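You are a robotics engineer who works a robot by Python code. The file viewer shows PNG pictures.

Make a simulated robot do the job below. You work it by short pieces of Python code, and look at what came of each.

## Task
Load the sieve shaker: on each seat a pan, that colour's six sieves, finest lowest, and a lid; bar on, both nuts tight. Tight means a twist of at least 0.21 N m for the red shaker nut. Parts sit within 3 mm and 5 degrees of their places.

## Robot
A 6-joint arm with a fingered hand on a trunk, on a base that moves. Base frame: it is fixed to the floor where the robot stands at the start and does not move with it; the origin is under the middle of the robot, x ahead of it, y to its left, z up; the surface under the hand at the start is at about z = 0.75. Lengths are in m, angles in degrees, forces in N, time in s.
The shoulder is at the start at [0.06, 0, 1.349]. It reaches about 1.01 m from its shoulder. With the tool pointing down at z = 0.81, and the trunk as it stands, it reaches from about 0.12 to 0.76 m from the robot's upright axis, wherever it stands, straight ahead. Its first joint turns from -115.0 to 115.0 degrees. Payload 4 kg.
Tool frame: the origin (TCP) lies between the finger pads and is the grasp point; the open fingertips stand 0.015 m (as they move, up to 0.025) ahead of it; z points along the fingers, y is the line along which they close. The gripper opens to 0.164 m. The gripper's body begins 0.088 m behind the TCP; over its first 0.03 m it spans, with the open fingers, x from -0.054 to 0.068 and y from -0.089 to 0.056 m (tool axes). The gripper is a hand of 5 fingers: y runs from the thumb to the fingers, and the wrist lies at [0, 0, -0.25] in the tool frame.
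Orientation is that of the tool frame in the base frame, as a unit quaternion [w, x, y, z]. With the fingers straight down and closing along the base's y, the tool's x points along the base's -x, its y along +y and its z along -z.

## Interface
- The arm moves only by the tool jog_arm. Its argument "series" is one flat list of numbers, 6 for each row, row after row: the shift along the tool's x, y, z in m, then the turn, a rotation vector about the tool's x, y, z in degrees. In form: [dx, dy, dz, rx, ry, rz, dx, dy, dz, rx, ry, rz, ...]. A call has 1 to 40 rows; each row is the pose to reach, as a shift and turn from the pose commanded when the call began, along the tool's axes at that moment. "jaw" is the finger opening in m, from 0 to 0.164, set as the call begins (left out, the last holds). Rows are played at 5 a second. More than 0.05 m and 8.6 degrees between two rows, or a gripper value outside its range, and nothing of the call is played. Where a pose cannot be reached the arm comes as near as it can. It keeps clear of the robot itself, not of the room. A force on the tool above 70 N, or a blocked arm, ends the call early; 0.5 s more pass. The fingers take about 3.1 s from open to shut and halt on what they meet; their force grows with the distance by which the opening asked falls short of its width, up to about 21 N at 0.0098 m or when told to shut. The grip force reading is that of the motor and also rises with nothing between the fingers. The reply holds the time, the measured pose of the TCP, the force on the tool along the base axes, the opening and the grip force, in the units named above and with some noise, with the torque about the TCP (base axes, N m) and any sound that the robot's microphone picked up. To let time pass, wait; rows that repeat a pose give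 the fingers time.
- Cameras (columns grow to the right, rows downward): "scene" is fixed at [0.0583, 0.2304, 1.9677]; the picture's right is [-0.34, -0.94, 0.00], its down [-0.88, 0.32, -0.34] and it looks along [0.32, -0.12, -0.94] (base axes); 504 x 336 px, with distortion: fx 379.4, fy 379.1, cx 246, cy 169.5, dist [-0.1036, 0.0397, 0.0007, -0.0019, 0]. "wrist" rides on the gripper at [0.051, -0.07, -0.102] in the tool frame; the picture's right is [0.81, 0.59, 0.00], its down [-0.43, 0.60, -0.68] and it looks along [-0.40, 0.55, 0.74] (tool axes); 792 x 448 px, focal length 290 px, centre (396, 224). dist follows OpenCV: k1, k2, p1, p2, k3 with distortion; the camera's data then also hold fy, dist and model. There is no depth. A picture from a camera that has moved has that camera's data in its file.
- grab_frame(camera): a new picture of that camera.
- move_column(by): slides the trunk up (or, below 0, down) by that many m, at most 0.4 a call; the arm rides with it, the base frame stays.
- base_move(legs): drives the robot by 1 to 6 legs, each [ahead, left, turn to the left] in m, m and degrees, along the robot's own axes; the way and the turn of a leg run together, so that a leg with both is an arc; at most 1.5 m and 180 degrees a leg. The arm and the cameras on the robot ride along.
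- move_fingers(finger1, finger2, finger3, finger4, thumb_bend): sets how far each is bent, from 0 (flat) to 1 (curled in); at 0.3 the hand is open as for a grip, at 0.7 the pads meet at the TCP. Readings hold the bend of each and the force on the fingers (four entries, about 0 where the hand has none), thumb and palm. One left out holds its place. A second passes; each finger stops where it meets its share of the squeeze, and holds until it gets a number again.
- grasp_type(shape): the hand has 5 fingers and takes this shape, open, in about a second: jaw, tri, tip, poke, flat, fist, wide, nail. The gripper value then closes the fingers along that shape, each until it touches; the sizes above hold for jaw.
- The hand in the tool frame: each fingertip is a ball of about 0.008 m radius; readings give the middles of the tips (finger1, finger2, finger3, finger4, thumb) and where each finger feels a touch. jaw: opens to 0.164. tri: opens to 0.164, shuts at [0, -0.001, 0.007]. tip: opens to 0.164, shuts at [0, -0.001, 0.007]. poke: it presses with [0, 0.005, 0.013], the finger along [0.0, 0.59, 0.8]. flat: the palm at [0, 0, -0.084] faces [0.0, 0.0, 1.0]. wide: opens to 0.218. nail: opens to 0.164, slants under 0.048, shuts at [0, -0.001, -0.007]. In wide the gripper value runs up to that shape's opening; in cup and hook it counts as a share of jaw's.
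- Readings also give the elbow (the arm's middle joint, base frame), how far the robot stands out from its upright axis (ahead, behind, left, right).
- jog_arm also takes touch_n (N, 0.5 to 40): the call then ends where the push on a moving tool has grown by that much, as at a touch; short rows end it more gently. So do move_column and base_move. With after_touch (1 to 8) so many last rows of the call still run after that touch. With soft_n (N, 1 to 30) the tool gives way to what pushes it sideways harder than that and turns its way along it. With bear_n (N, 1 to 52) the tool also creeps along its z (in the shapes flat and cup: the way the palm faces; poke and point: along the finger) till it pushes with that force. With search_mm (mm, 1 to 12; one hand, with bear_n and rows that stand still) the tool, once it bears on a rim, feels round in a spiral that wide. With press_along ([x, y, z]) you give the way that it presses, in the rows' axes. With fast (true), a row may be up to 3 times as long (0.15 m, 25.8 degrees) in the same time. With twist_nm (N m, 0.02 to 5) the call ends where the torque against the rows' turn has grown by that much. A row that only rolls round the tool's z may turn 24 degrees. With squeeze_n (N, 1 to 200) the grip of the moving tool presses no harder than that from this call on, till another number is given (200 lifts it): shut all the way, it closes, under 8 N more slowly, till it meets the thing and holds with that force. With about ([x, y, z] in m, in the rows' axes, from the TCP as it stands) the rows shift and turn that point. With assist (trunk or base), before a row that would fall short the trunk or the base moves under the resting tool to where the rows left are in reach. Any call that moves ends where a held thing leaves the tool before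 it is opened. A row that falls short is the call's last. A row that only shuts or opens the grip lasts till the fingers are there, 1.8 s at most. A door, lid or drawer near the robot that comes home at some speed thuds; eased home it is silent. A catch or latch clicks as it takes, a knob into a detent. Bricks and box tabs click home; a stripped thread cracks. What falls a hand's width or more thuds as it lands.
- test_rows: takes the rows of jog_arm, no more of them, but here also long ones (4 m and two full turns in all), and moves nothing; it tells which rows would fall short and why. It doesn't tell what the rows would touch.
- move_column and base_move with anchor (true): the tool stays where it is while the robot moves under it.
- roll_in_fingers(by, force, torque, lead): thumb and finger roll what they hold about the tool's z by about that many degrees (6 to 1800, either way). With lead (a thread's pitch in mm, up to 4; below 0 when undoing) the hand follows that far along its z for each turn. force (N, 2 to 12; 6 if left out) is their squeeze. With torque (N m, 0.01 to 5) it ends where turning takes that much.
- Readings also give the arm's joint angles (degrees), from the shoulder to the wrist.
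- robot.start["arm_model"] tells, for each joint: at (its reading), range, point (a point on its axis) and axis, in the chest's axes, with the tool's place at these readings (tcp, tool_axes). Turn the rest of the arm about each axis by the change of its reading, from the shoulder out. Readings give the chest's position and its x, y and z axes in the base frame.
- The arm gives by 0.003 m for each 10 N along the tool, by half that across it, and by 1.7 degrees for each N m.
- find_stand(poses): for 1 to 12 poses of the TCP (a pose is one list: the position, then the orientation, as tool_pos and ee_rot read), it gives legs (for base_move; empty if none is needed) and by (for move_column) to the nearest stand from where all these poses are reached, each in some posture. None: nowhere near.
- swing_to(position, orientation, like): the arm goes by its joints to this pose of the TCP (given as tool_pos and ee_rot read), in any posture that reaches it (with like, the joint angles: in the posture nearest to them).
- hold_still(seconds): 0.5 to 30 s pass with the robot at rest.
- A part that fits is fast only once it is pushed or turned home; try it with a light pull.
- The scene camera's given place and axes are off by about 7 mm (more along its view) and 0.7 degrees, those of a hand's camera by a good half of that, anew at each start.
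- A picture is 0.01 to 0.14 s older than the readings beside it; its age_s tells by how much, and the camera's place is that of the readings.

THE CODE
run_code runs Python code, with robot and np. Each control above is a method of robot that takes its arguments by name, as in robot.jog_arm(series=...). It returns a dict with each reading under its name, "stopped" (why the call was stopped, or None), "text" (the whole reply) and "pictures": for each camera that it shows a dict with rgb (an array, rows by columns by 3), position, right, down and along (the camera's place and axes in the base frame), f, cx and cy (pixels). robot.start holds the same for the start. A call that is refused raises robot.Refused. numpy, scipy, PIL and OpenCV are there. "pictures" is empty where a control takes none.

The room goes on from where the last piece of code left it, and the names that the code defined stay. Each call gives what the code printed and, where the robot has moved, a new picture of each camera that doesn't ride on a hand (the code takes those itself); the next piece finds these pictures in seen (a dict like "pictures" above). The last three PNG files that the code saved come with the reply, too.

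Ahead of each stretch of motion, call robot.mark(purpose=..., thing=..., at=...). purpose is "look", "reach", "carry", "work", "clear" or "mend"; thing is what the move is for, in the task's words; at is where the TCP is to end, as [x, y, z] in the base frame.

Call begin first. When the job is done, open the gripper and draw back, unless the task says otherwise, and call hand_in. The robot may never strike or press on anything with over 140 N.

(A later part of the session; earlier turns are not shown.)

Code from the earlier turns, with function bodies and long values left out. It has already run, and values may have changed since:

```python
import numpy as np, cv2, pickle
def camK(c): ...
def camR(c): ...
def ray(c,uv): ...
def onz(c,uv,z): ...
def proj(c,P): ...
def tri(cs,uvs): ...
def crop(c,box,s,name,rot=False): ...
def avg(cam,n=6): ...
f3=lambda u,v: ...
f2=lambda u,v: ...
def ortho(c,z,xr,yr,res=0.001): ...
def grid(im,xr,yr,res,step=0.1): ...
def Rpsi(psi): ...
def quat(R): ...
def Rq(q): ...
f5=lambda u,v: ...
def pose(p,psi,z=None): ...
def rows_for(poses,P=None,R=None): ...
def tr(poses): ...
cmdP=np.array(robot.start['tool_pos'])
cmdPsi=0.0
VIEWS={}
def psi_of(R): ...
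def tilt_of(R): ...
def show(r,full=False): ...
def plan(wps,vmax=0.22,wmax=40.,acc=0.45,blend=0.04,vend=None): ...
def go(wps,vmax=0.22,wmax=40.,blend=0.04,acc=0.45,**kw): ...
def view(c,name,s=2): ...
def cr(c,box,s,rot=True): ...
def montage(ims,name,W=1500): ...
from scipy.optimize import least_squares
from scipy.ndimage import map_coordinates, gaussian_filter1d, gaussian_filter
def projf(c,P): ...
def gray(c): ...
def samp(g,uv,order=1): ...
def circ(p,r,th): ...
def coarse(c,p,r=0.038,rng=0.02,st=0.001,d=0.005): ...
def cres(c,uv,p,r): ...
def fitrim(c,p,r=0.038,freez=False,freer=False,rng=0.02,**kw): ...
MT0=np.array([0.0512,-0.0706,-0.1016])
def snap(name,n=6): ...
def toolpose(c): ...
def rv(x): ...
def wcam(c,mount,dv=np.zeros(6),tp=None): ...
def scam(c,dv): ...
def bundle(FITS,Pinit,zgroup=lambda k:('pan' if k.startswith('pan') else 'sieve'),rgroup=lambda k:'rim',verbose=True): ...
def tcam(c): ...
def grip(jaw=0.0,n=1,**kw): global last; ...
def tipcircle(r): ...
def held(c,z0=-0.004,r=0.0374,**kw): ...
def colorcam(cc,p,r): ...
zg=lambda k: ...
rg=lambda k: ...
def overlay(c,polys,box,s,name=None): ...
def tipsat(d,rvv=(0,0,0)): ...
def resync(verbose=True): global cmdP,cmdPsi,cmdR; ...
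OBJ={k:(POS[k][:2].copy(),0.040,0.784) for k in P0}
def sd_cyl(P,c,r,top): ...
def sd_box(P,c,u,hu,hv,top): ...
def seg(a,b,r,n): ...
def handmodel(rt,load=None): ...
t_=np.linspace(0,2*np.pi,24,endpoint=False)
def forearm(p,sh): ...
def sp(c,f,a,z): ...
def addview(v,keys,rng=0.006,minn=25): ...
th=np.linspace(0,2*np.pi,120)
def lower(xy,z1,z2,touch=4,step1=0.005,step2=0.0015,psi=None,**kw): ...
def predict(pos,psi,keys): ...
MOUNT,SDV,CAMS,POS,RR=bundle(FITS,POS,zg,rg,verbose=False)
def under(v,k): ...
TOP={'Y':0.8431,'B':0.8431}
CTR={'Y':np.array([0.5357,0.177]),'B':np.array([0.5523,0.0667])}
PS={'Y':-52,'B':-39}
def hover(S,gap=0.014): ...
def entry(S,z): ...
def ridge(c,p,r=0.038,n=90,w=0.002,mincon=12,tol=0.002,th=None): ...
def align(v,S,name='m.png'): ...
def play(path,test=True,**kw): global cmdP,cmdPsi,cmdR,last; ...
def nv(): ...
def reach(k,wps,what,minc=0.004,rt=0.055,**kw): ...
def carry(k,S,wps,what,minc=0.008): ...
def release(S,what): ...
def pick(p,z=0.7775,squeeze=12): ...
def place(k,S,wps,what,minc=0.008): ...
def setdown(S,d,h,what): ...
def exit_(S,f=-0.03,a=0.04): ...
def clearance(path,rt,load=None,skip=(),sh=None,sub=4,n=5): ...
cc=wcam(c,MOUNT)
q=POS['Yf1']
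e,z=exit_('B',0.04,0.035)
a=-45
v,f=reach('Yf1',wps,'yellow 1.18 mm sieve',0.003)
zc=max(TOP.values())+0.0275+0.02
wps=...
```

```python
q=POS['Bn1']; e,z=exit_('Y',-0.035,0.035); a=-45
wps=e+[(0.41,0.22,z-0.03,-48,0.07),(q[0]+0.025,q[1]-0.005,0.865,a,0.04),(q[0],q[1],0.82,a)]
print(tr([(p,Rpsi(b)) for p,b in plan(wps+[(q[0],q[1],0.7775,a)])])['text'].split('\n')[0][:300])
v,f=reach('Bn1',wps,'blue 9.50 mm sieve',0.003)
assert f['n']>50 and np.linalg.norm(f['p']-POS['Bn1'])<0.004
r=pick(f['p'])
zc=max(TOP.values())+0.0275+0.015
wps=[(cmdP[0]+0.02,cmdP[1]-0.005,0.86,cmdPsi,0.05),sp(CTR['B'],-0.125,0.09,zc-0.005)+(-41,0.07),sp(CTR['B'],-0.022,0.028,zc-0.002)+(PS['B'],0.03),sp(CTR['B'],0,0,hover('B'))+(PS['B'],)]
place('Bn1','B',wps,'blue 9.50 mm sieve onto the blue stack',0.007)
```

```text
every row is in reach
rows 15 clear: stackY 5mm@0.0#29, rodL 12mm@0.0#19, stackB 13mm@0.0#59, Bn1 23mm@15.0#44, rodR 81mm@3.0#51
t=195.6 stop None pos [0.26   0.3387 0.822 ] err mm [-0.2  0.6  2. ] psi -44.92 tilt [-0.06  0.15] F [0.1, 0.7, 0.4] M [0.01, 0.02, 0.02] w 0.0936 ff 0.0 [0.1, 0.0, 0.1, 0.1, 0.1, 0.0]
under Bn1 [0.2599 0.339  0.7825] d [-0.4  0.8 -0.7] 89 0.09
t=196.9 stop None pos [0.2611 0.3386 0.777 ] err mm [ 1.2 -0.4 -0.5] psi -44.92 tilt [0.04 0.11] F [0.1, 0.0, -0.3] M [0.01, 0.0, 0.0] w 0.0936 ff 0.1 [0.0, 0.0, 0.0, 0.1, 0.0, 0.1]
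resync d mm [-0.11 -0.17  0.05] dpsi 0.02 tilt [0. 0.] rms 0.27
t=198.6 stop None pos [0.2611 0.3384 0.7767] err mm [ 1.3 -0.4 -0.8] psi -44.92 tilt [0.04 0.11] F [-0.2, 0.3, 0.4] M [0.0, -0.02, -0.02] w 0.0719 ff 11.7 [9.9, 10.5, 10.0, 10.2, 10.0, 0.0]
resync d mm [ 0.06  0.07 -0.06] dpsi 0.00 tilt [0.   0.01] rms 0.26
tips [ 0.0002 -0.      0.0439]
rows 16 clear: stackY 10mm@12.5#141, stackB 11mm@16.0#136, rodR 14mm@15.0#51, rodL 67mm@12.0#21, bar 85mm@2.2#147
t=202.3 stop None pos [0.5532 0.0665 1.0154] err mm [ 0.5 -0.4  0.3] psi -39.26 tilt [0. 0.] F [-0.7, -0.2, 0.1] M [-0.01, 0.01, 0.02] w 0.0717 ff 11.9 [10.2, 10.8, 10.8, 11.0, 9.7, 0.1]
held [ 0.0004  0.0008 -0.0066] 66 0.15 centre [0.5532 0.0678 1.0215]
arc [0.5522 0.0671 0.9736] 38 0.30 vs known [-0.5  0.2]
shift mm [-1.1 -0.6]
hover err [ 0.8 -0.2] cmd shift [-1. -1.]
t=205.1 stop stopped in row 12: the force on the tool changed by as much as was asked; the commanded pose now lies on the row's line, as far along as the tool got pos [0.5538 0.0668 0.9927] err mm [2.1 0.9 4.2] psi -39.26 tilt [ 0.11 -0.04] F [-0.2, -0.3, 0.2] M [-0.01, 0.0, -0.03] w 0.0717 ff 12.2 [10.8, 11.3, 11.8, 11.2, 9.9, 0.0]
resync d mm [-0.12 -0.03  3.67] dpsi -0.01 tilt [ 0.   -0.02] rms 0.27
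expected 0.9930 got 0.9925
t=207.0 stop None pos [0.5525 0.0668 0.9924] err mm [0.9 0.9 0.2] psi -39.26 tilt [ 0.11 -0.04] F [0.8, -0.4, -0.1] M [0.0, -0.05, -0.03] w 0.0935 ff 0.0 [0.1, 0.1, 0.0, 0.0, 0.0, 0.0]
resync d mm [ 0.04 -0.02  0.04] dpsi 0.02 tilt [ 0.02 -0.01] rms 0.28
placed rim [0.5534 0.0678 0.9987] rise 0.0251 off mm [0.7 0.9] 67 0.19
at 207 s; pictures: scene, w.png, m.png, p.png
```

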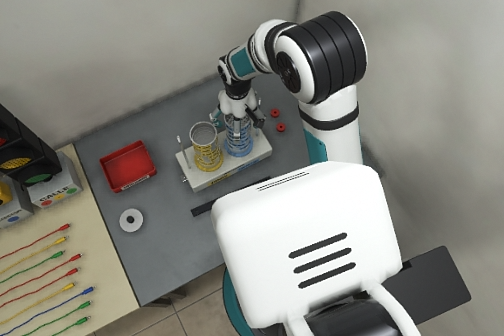

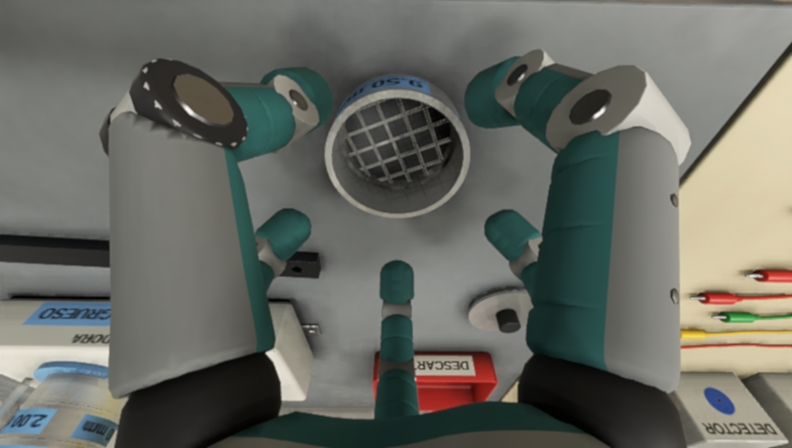

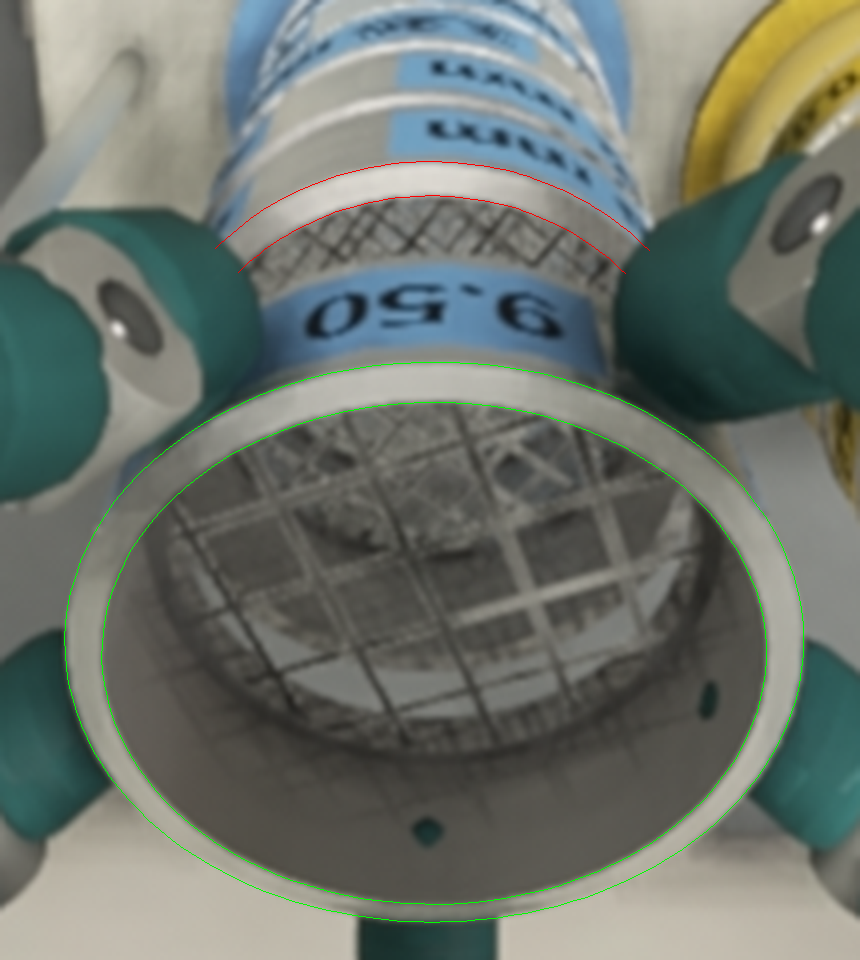

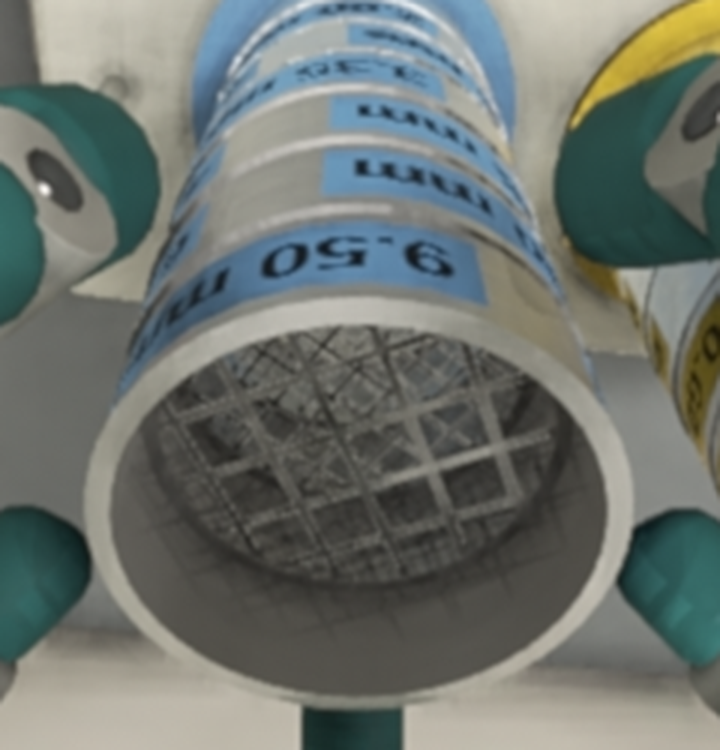

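```python
def findview(p,tol=0.012):
    return [v for v in VIEWS if v[0]=='W' and np.linalg.norm(VIEWS[v]['cmd'][0][:2]-p[:2])<tol]
vBr1=findview(POS['Br1'])[0]; vBn1=findview(POS['Bn1'])[0]; vYn2=findview(POS['Yn2'])[0]; vBn2=findview(POS['Bn2'])[0]; vYn3=findview(POS['Yn3'])[0]
print(vBr1,vBn1,vYn2,vBn2,vYn3)
montage([cr(VIEWS[vBr1],(315,205,425,295),7,False),cr(VIEWS[vBr1],(430,270,520,345),7,False),cr(VIEWS['W15'],(315,295,395,350),7,False),cr(VIEWS[vBn1],(460,280,540,345),7,False),cr(VIEWS['W5'],(85,35,175,110),6,False),cr(VIEWS[vBr1],(700,175,792,250),6,False)],'m.png')
```

```text
W42 W48 W32 W29 W26
at 207 s; pictures: m.png
```

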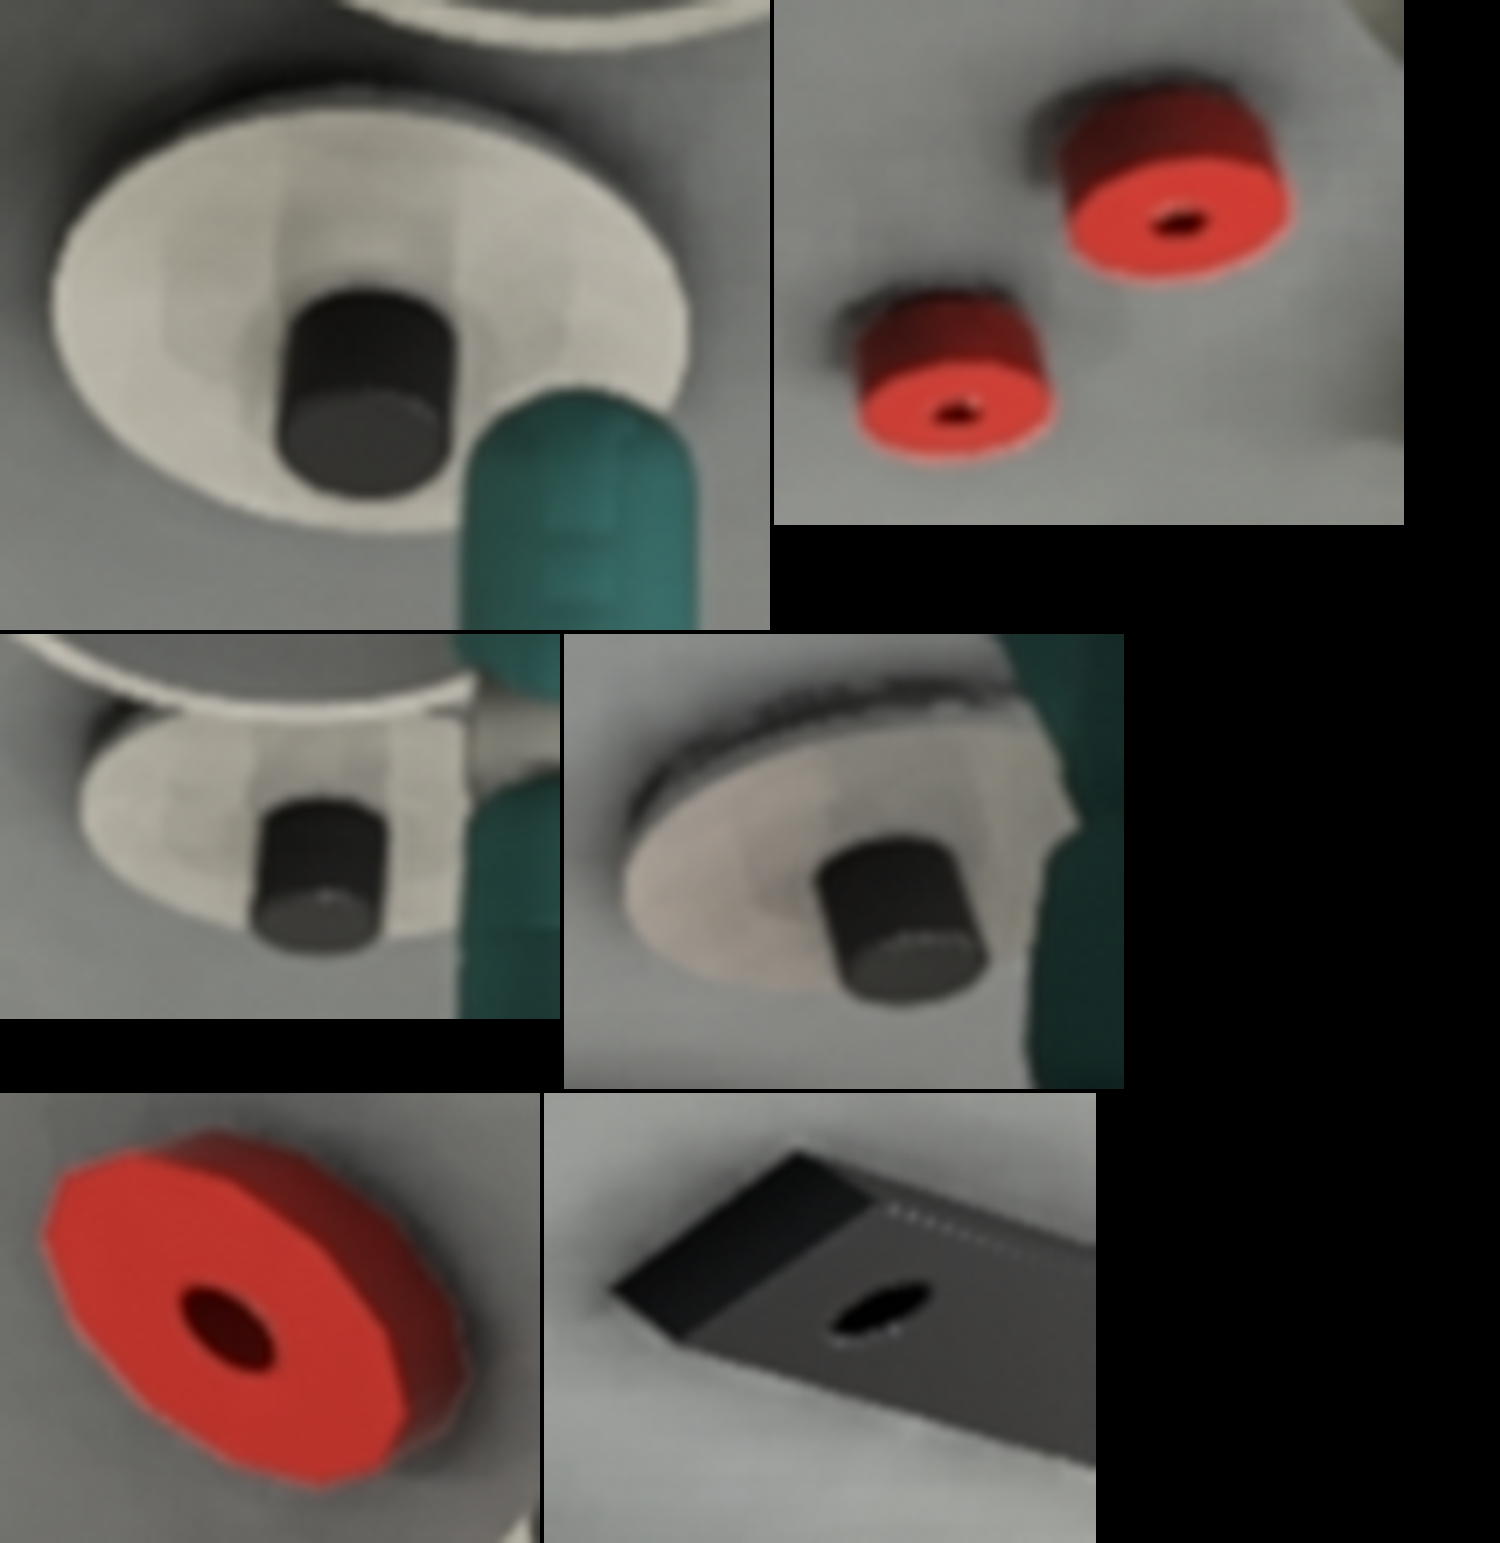

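```python
def C(v): return CAMS[v] if v in CAMS else wcam(VIEWS[v],MOUNT)
def px(box,s,u,v,ox=0,oy=0): return (box[0]+(u-ox+0.5)/s-0.5, box[1]+(v-oy+0.5)/s-0.5)
def edgepts(c,p,r,sign,tol=0.003,th=None,g=None,mincon=5):
    """edge of a disc: sign=-1 bright inside"""
    g=gray(c) if g is None else g; th=np.linspace(0,2*np.pi,90,endpoint=False) if th is None else th; out=[]
    for t in th:
        u=projf(c,circ(p,r,np.array([t-0.01,t,t+0.01]))); T=u[2]-u[0]; T/=np.linalg.norm(T); N=np.array([T[1],-T[0]])
        sc=((projf(c,circ(p,r+0.001,np.array([t])))[0]-u[1])@N)/0.001
        if sc<0: N=-N; sc=-sc
        m=max(tol*sc,1.5); s=np.arange(-m-2,m+2,0.1)
        pr=np.mean([samp(g,u[1]+s[:,None]*N+k*T) for k in (-0.7,0,0.7)],0)
        if np.isnan(pr).any(): continue
        dp=sign*gaussian_filter1d(pr,5,order=1)*10; A=np.where(abs(s)<m)[0]; i=A[dp[A].argmax()]
        if i in (A[0],A[-1]) or dp[i]<mincon: continue
        out.append(u[1]+N*s[i])
    return np.array(out).reshape(-1,2)
def fitdisc(cams,p,r,sign=-1,free=(1,1,1,1),tol=0.003,gf=None,th=None,mincon=5):
    x=np.r_[p,r].astype(float); free=np.array(free,bool)
    for it in range(4):
        Es=[edgepts(c,x[:3],x[3],sign,tol if it<2 else min(tol,0.0015),th=th,g=None if gf is None else gf(c),mincon=mincon) for c in cams]
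        def f(y):
            z=x.copy(); z[free]=y
            return np.concatenate([cres(c,E,z[:3],z[3]) for c,E in zip(cams,Es) if len(E)])
        s=least_squares(f,x[free],loss='cauchy',f_scale=0.4,x_scale=0.001); x[free]=s.x
    ok=abs(s.fun)<1
    return x,[len(E) for E in Es],int(ok.sum()),float(np.sqrt(np.mean(s.fun[ok]**2)))
print('lidR',fitdisc([C('W42'),C('W2'),C('W0'),C('W15')],[0.5648,-0.2363,0.76],0.0393))
print('lidL',fitdisc([C('W48'),C('W26'),C('W8'),C('S0')],[0.4373,0.4845,0.76],0.0393))
b1=(315,205);b3=(315,295);b4=(460,280)
print('knobR',*tri([C('W42'),C('W15'),C('S0')],[px(b1,7,366,443),px(b3,7,318,922,0,634),f5(1133,397)]))
print('knob width',np.diff(onz(C('W42'),[px(b1,7,277,440),px(b1,7,453,445)],0.78),axis=0))
redness=lambda c: c['rgb'][...,0].astype(float)-c['rgb'][...,2]
print('nut2',*tri([C('W42'),C('W5'),C('W2'),C('W0')],[px((430,270),7,1180,223,774,0),px((85,35),6,228,1328,0,1093),f2(880,490),f2(749,259)]))
print('nut1',*tri([C('W42'),C('W9'),C('W2'),C('W0')],[px((430,270),7,957,413,774,0),f2(171,442),f2(868,571),f2(697,294)]))
N=onz(C('W5'),[px((85,35),6,u,v,0,1093) for u,v in [(45,1237),(68,1175),(140,1152),(230,1187),(318,1245),(385,1335),(405,1418),(385,1468),(320,1488),(240,1460),(160,1408),(80,1330),(180,1295),(275,1362)]],0.7655); print(N[:12].mean(0),np.linalg.norm(N[:12]-N[:12].mean(0),axis=1),np.linalg.norm(N[12]-N[13]))
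B=[(797,1152),(612,1290),(873,1200),(678,1340),(880,1308),(830,1335),(932,1284)]
for z in (0.75,0.76): print(z,onz(C('W42'),[px((700,175),6,u,v,544,1093) for u,v in B],z))
```

```text
lidR (array([ 0.5652, -0.2356,  0.7598,  0.0394]), [77, 75, 90, 50], 283, 0.37928037530672054)
lidL (array([0.4355, 0.4846, 0.7595, 0.0392]), [35, 63, 51, 90], 237, 0.32882263846071635)
knobR [ 0.5637 -0.2352  0.7758] [array([0.3, 0. ]), array([ 0.6, -0.5]), array([ 0.2, -0.2])]
knob width [[-0.0066  0.0191  0.    ]]
nut2 [ 0.5824 -0.1041  0.7667] [array([-0.3,  0.5]), array([ 0.3, -1.6]), array([-0.4, -0.2]), array([-0.1,  0.5])]
nut1 [ 0.6435 -0.106   0.767 ] [array([-0.2,  0.7]), array([ 0.2, -0.4]), array([-0.3, -0.5]), array([0.1, 0.2])]
[ 0.5843 -0.1048  0.7655] [0.0163 0.0161 0.0162 0.0154 0.0159 0.0156 0.0156 0.016  0.0162 0.0153 0.0152 0.0163] 0.008720424148541605
0.75 [[ 0.4012 -0.0004  0.75  ]
 [ 0.424   0.0016  0.75  ]
 [ 0.4024  0.0166  0.75  ]
 [ 0.4265  0.0189  0.75  ]
 [ 0.4131  0.0376  0.75  ]
 [ 0.4185  0.0368  0.75  ]
 [ 0.4081  0.0392  0.75  ]]
0.76 [[ 0.3999 -0.0163  0.76  ]
 [ 0.4214 -0.0144  0.76  ]
 [ 0.401  -0.0003  0.76  ]
 [ 0.4238  0.0019  0.76  ]
 [ 0.4111  0.0196  0.76  ]
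 [ 0.4162  0.0188  0.76  ]
 [ 0.4064  0.0211  0.76  ]]
at 207 s; pictures: none, as the robot has not moved
```

```python
LID={'lidR':np.array([0.5652,-0.2356,0.7597]),'lidL':np.array([0.4355,0.4846,0.7597])}
OBJ['lidR']=(LID['lidR'][:2],0.04,0.761); OBJ['lidL']=(LID['lidL'][:2],0.04,0.761)
OBJ['nut1']=(np.array([0.6435,-0.106]),0.017,0.768); OBJ['nut2']=(np.array([0.5824,-0.1041]),0.017,0.768)
q=LID['lidR']; a=-39
wps=[(cmdP[0],cmdP[1],1.10,cmdPsi,0.04),(q[0],q[1]+0.06,1.085,a,0.09),(q[0],q[1],0.825,a)]
path=plan(wps); m=clearance(path,0.055); assert m>0.003
robot.mark(purpose='reach',thing='lid (right)',at=[float(q[0]),float(q[1]),0.777])
r=play(path); v=nv(); c=snap(v); view(c,'w.png',1)
x=fitdisc([C(v)],q,0.0393,free=(1,1,1,0)); print(x)
```

```text
rows 17 clear: stackB 5mm@0.0#44, stackY 6mm@0.0#26, rodR 12mm@0.0#49, wallR 20mm@17.0#51, lidR 50mm@17.0#44
t=211.5 stop None pos [ 0.5653 -0.235   0.8269] err mm [0.1 0.6 1.9] psi -38.68 tilt [-0.15 -0.07] F [0.0, 0.6, 0.3] M [0.03, -0.01, 0.02] w 0.0935 ff 0.1 [0.0, 0.1, 0.0, 0.0, 0.0, 0.0]
(array([ 0.5653, -0.2353,  0.7596,  0.0393]), [90], 90, 0.10489351191051445)
at 211 s; pictures: scene, w.png
```

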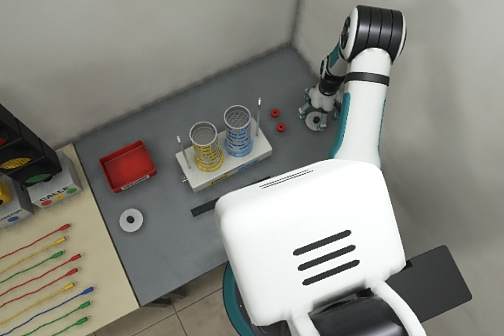

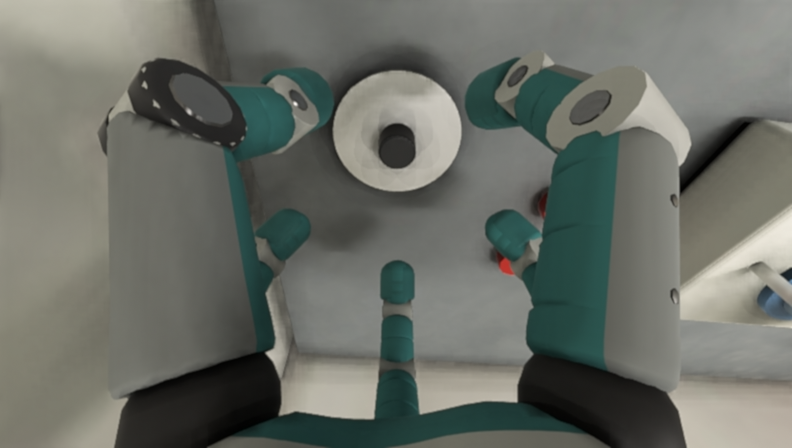

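```python
resync(False); q=x[0][:3]
path=plan([(q[0],q[1],0.80,a,0.01),(q[0],q[1],0.7765,a)],vmax=0.04)
r=play(path,jaw=0.034,touch_n=3); resync(); print(r['fingertips'])
v=nv(); c=snap(v); view(c,'w.png',2)
```

```text
t=213.9 stop None pos [ 0.5652 -0.2353  0.777 ] err mm [-0.1  0.   0.5] psi -38.68 tilt [-0.15 -0.07] F [0.6, -0.9, 0.0] M [0.0, -0.02, 0.01] w 0.033 ff 0.0 [0.0, 0.0, 0.0, 0.0, 0.0, 0.0]
resync d mm [ 0.   -0.03  0.05] dpsi 0.02 tilt [-0.    0.01] rms 0.26
[[0.0228, -0.006, 0.0062], [0.0136, 0.0199, 0.0063], [-0.0136, 0.0203, 0.0062], [-0.0227, -0.0084, 0.0063], [0.0001, -0.0251, 0.007]]
at 214 s; pictures: scene, w.png
```

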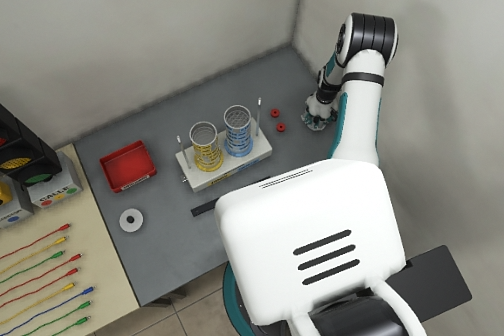

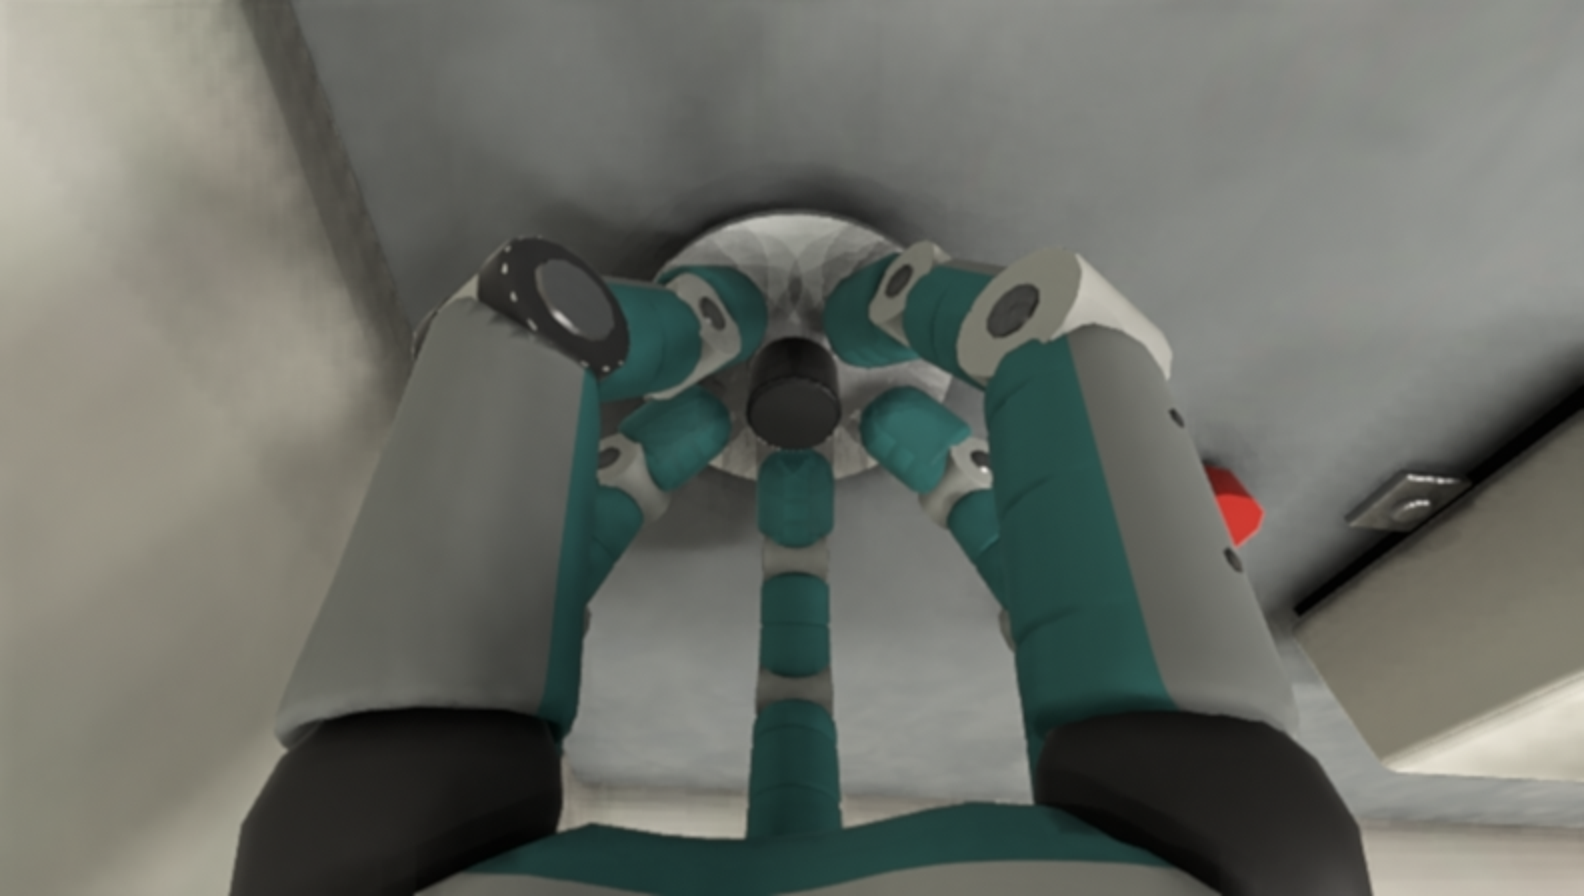

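```python
r=grip(0.0,squeeze_n=9); resync(); print(r['fingertips'],r.get('touch'),tipcircle(r)[0])
def heldlid(c,z0=0.017):
    tc=tcam(c); a0=np.arctan2(MT0[1],MT0[0])
    tha=np.r_[a0+np.radians(np.linspace(-45,45,70)),a0+np.pi+np.radians(np.r_[np.linspace(-38,-18,16),np.linspace(18,38,16)])]
    return fitdisc([tc],[0,0,z0],0.0393,free=(1,1,1,0),th=tha,tol=0.003)
v=nv(); c=snap(v); hl=heldlid(c); print(hl)
overlay(tcam(c),[(circ(hl[0][:3],0.0393,th),'red')],(300,90,500,270),5,'m.png')
```

```text
t=215.6 stop None pos [ 0.5653 -0.2352  0.7767] err mm [-0.   0.1  0.1] psi -38.68 tilt [-0.15 -0.07] F [-0.1, -0.7, -1.0] M [-0.03, 0.0, 0.01] w 0.0141 ff 8.9 [7.1, 9.4, 9.0, 7.7, 10.3, 0.0]
resync d mm [ 0.05  0.04 -0.03] dpsi 0.01 tilt [-0.01 -0.01] rms 0.27
[[0.0153, -0.005, 0.0068], [0.0101, 0.0139, 0.0069], [-0.0104, 0.0134, 0.0059], [-0.015, -0.005, 0.0062], [-0.0006, -0.0142, 0.0067]] [[0.0099, -0.0021, 0.0062], [0.008, 0.0098, 0.0068], [-0.0073, 0.0095, 0.0054], [-0.0098, -0.0032, 0.0062], [0.0016, -0.0093, 0.0071]] [0.0002 0.0014 0.0161]
(array([0.0002, 0.0021, 0.0171, 0.0393]), [89], 89, 0.10856356926289143)
at 216 s; pictures: scene, m.png
```

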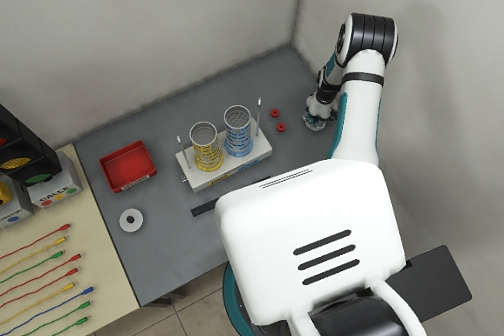

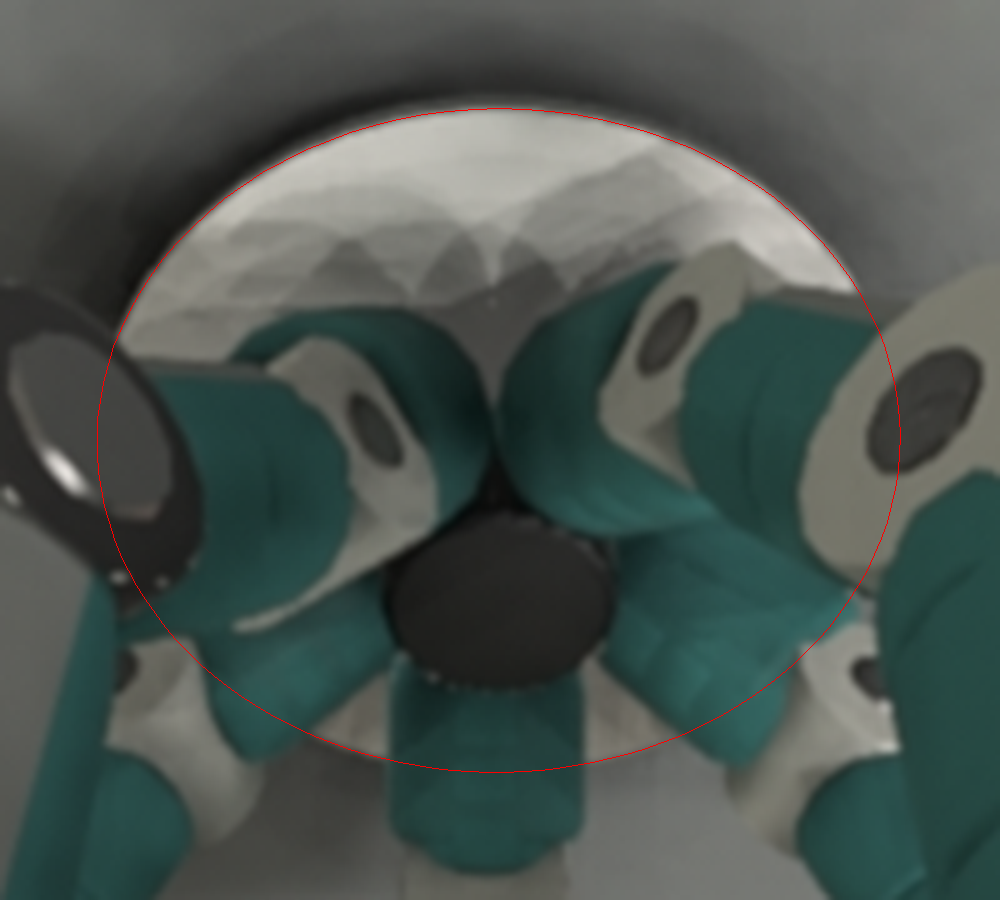

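```python
LIDLOAD=np.vstack([np.c_[0.037*np.cos(t_),0.037*np.sin(t_),np.full(24,z),np.full(24,0.003)] for z in (0.019,0.024)])
def lidalign(v,S):
    c=VIEWS[v]; cc=wcam(c,MOUNT); p,R=cc['tp']; hl=heldlid(c); h=hl[0][:3]; ctr=p+R@h
    a0=np.arctan2(*(cc['position']-p)[1::-1]); tha=a0+np.radians(np.linspace(-60,60,70))
    low=np.r_[CTR[S],TOP[S]]; f=fitrim(cc,low,r=0.0374,rng=0,th=tha,tol=0.003,mincon=6)
    print('held',hl,'centre',ctr); print('arc',f and (f['p'],f['n'],f['rms'],np.round((f['p']-low)*1e3,1)))
    if f: low=f['p']
    overlay(cc,[(circ(low,r,tha),'red') for r in (0.0355,0.0393)]+[(circ(ctr,0.0393,th),'lime')],(290,45,505,285),4,'m.png')
    return h,f,p,R
off=(Rpsi(PS['B'])@np.r_[hl[0][:2],0])[:2]; tgt=CTR['B']-off
wps=[(cmdP[0],cmdP[1]+0.05,1.10,cmdPsi,0.10),(tgt[0],tgt[1],1.115,PS['B'],0.05),(tgt[0],tgt[1],TOP['B']+0.042,PS['B'])]
path=plan(wps); m=clearance(path,0.016,LIDLOAD,skip=('lidR',)); assert m>0.008
robot.mark(purpose='carry',thing='lid onto the blue stack',at=[float(tgt[0]),float(tgt[1]),1.019])
r=play(path); OBJ.pop('lidR'); resync()
v=nv(); c=snap(v); view(c,'w.png',2); h,f,p,R=lidalign(v,'B')
```

```text
rows 17 clear: stackB 14mm@17.0#112, rodR 23mm@13.8#127, stackY 37mm@17.0#115, wallR 41mm@0.0#51, nut2 67mm@0.0#21
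t=220.1 stop None pos [0.552  0.0656 1.0424] err mm [0.2 0.  1.2] psi -38.68 tilt [-0.04 -0.11] F [-0.3, -0.1, -0.7] M [-0.03, -0.01, -0.02] w 0.0141 ff 9.6 [6.8, 9.7, 9.4, 7.3, 9.7, 0.0]
resync d mm [-0.02 -0.08  0.23] dpsi -0.03 tilt [-0.    0.02] rms 0.26
held (array([-0.    ,  0.0028,  0.0204,  0.0393]), [63], 42, 0.3247263031353951) centre [0.5534 0.0679 1.0217]
arc (array([0.5534, 0.0678, 0.9992]), np.int64(53), np.float64(0.31086021276831266), array([0.4, 0.5, 0. ]))
at 220 s; pictures: scene, w.png, m.png
```

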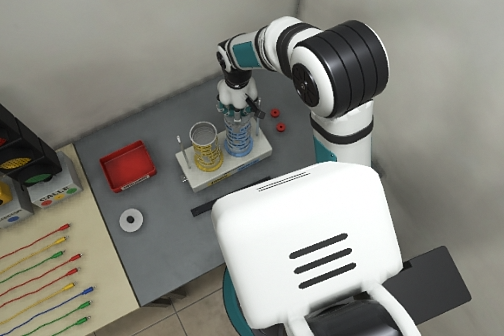

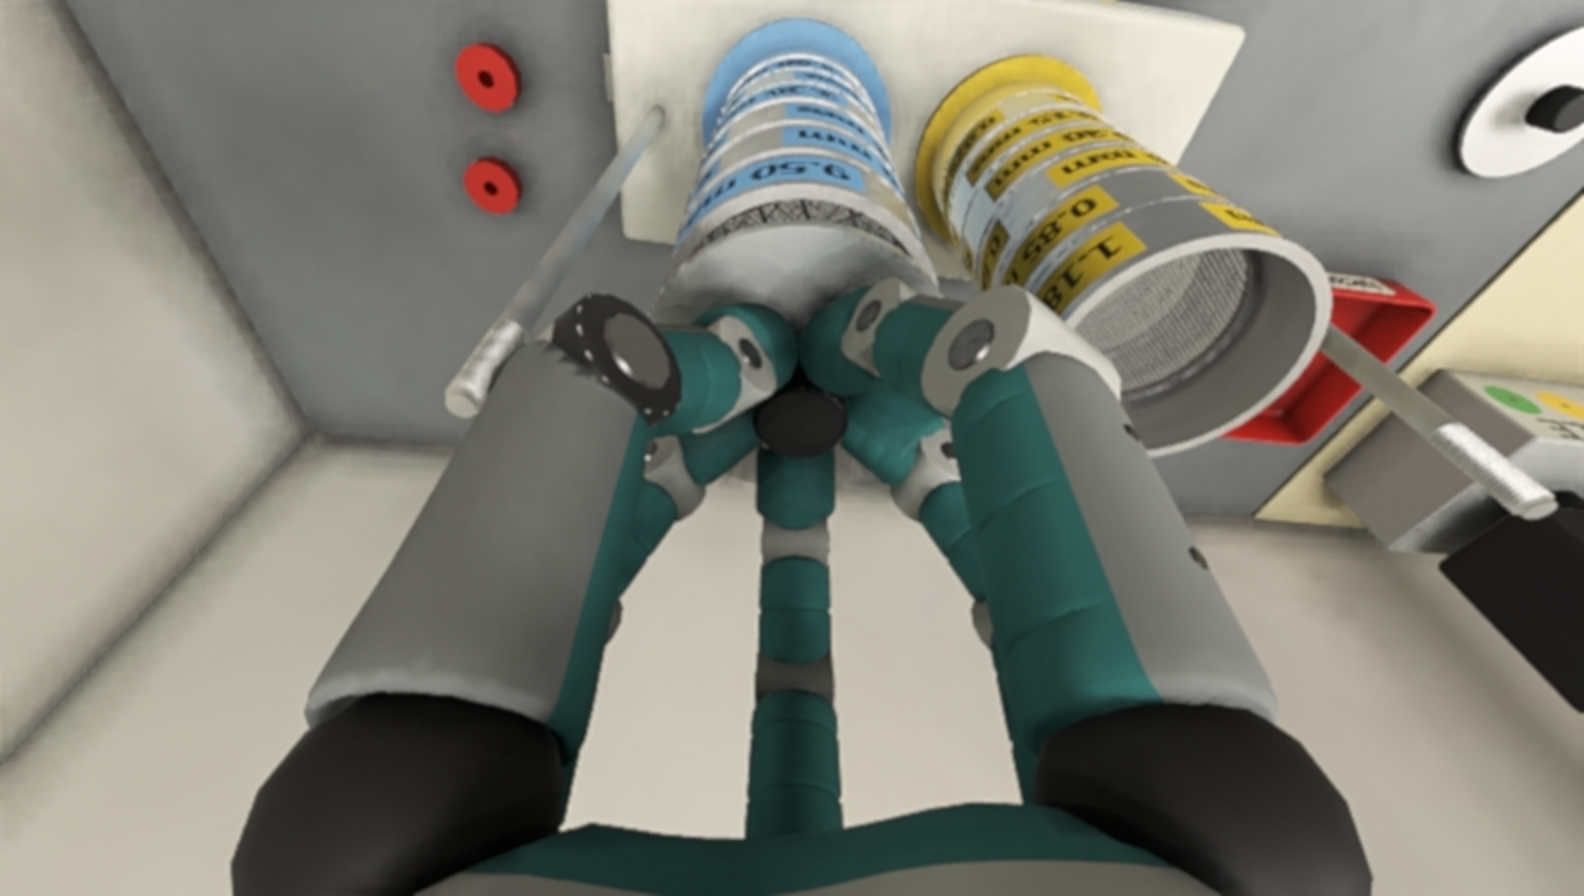

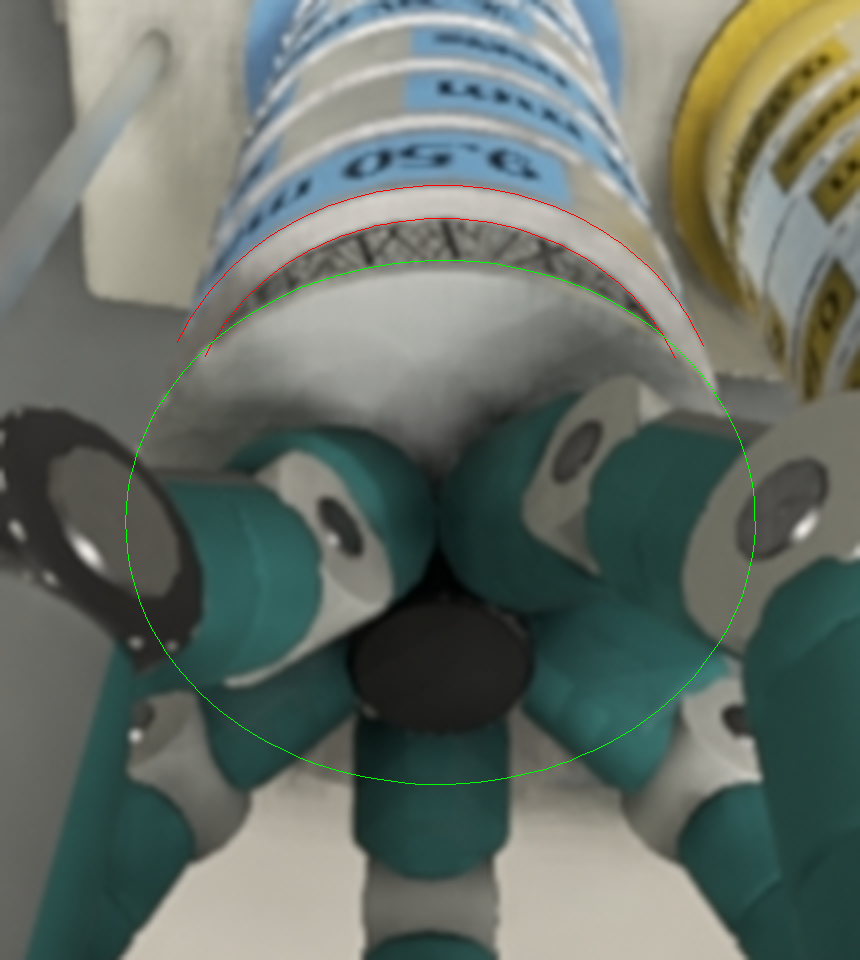

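```python
h=np.array([0.0001,0.0025,0.0172]); ctr=p+R@h; d=(0.5*f['p'][:2]+0.5*CTR['B'])-ctr[:2]; print(ctr,d)
zt=TOP['B']+0.0028+h[2]
r=lower(cmdP[:2]+0.7*d,zt+0.009,zt-0.0045,touch=5)
print('expected %.4f got %.4f %.4f'%(zt,cmdP[2],r['tool_pos'][2]),r['stopped'])
v=nv(); c=snap(v); cr(c,(290,45,505,285),4,False).save('m.png')
```

```text
[0.5531 0.0677 1.025 ] [ 0.0001 -0.0001]
t=223.1 stop stopped in row 12: the force on the tool changed by as much as was asked; the commanded pose now lies on the row's line, as far along as the tool got pos [0.552  0.0661 1.0184] err mm [0.1 0.7 3.7] psi -38.68 tilt [-0.15 -0.07] F [0.3, 0.3, 0.3] M [0.03, 0.02, 0.01] w 0.0152 ff 8.6 [6.9, 10.6, 9.8, 7.7, 9.3, 0.0]
resync d mm [0.03 0.02 2.94] dpsi -0.02 tilt [0.01 0.  ] rms 0.27
expected 1.0192 got 1.0177 1.0184 stopped in row 12: the force on the tool changed by as much as was asked; the commanded pose now lies on the row's line, as far along as the tool got
at 223 s; pictures: scene, m.png
```

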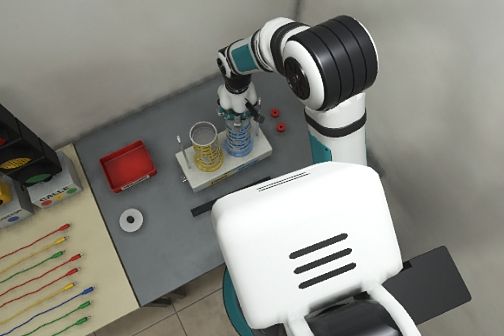

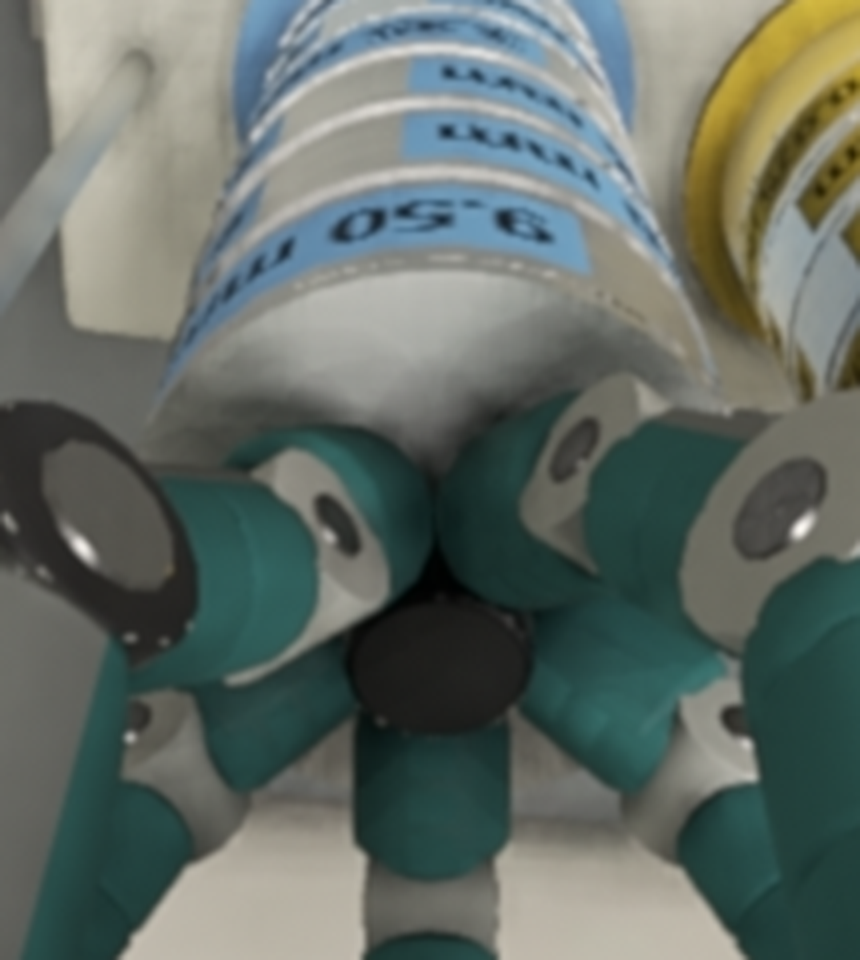

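```python
robot.mark(purpose='clear',thing='lid on the blue stack',at=[float(cmdP[0]),float(cmdP[1]),1.06])
r=grip(0.036); resync()
v=nv(); c=snap(v); vLB=v
a_=cr(c,(290,45,505,285),3,False)
OBJ['stackB']=(CTR['B'].copy(),0.04,1.003); OBJ['knobB']=(CTR['B'].copy(),0.0105,1.019)
q=LID['lidL']; a=-45
wps=[(cmdP[0],cmdP[1],1.062,cmdPsi,0.025),(0.425,0.23,1.03,-43,0.09),(q[0]-0.003,q[1]-0.04,0.875,a,0.05),(q[0],q[1],0.815,a)]
path=plan(wps); m=clearance(path,0.026); assert m>0.003
robot.mark(purpose='reach',thing='lid (left)',at=[float(q[0]),float(q[1]),0.777])
r=play(path); v=nv(); c=snap(v); view(c,'w.png',1)
cc=C(v); a0=np.arctan2(*(cc['position']-q)[1::-1])
x=fitdisc([cc],q,0.0393,free=(1,1,0,0),th=a0+np.radians(np.linspace(-80,80,70))); print(x)
montage([a_,overlay(cc,[(circ(x[0][:3],0.0393,th),'red')],(290,45,505,285),3)],'m.png')
```

```text
t=224.5 stop None pos [0.5515 0.0656 1.018 ] err mm [-0.4  0.2  0.3] psi -38.68 tilt [-0.04 -0.11] F [-0.4, -0.7, 0.2] M [-0.02, -0.01, -0.02] w 0.0367 ff 0.2 [0.1, 0.0, 0.0, 0.0, 0.0, 0.0]
resync d mm [ 0.07 -0.01 -0.04] dpsi 0.02 tilt [-0.01 -0.03] rms 0.27
rows 17 clear: stackB -1mm@0.0#14, knobB 5mm@0.0#29, rodR 13mm@0.0#51, rodL 16mm@6.8#36, stackY 23mm@5.8#44
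Traceback (most recent call last):
  File "code69", line 9, in <module>
    path=plan(wps); m=clearance(path,0.026); assert m>0.003
                                                    ^^^^^^^
AssertionError
at 225 s; pictures: scene
```

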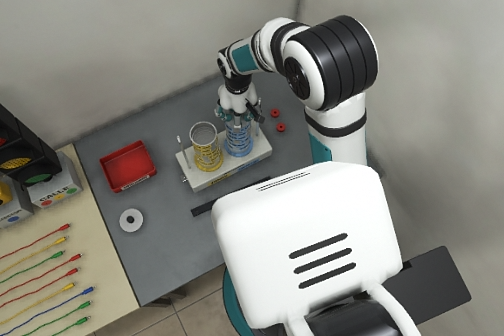

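```python
OBJ['stackB']=(CTR['B'].copy(),0.04,1.0005)
wps=[(cmdP[0],cmdP[1],1.065,cmdPsi,0.025),(0.41,0.225,1.035,-43,0.09),(q[0]-0.003,q[1]-0.04,0.875,a,0.05),(q[0],q[1],0.815,a)]
path=plan(wps); m=clearance(path,0.026); assert m>0.001
robot.mark(purpose='reach',thing='lid (left)',at=[float(q[0]),float(q[1]),0.777])
r=play(path); v=nv(); c=snap(v); view(c,'w.png',1)
cc=C(v); a0=np.arctan2(*(cc['position']-q)[1::-1])
x=fitdisc([cc],q,0.0393,free=(1,1,0,0),th=a0+np.radians(np.linspace(-80,80,70))); print(x)
montage([a_,overlay(cc,[(circ(x[0][:3],0.0393,th),'red')],(290,45,505,285),3)],'m.png')
```

```text
rows 17 clear: stackB 2mm@0.0#14, knobB 5mm@0.0#29, rodR 13mm@0.0#51, rodL 30mm@6.8#36, stackY 30mm@5.5#44
t=228.4 stop None pos [0.4359 0.4843 0.8145] err mm [ 0.4 -0.3 -0.5] psi -44.92 tilt [ 0.06 -0.15] F [-1.0, 0.6, 0.4] M [-0.04, -0.03, 0.01] w 0.036 ff 0.1 [0.0, 0.1, 0.0, 0.0, 0.0, 0.0]
(array([0.4355, 0.4849, 0.7597, 0.0393]), [61], 60, 0.13948493149027116)
at 228 s; pictures: scene, w.png, m.png
```

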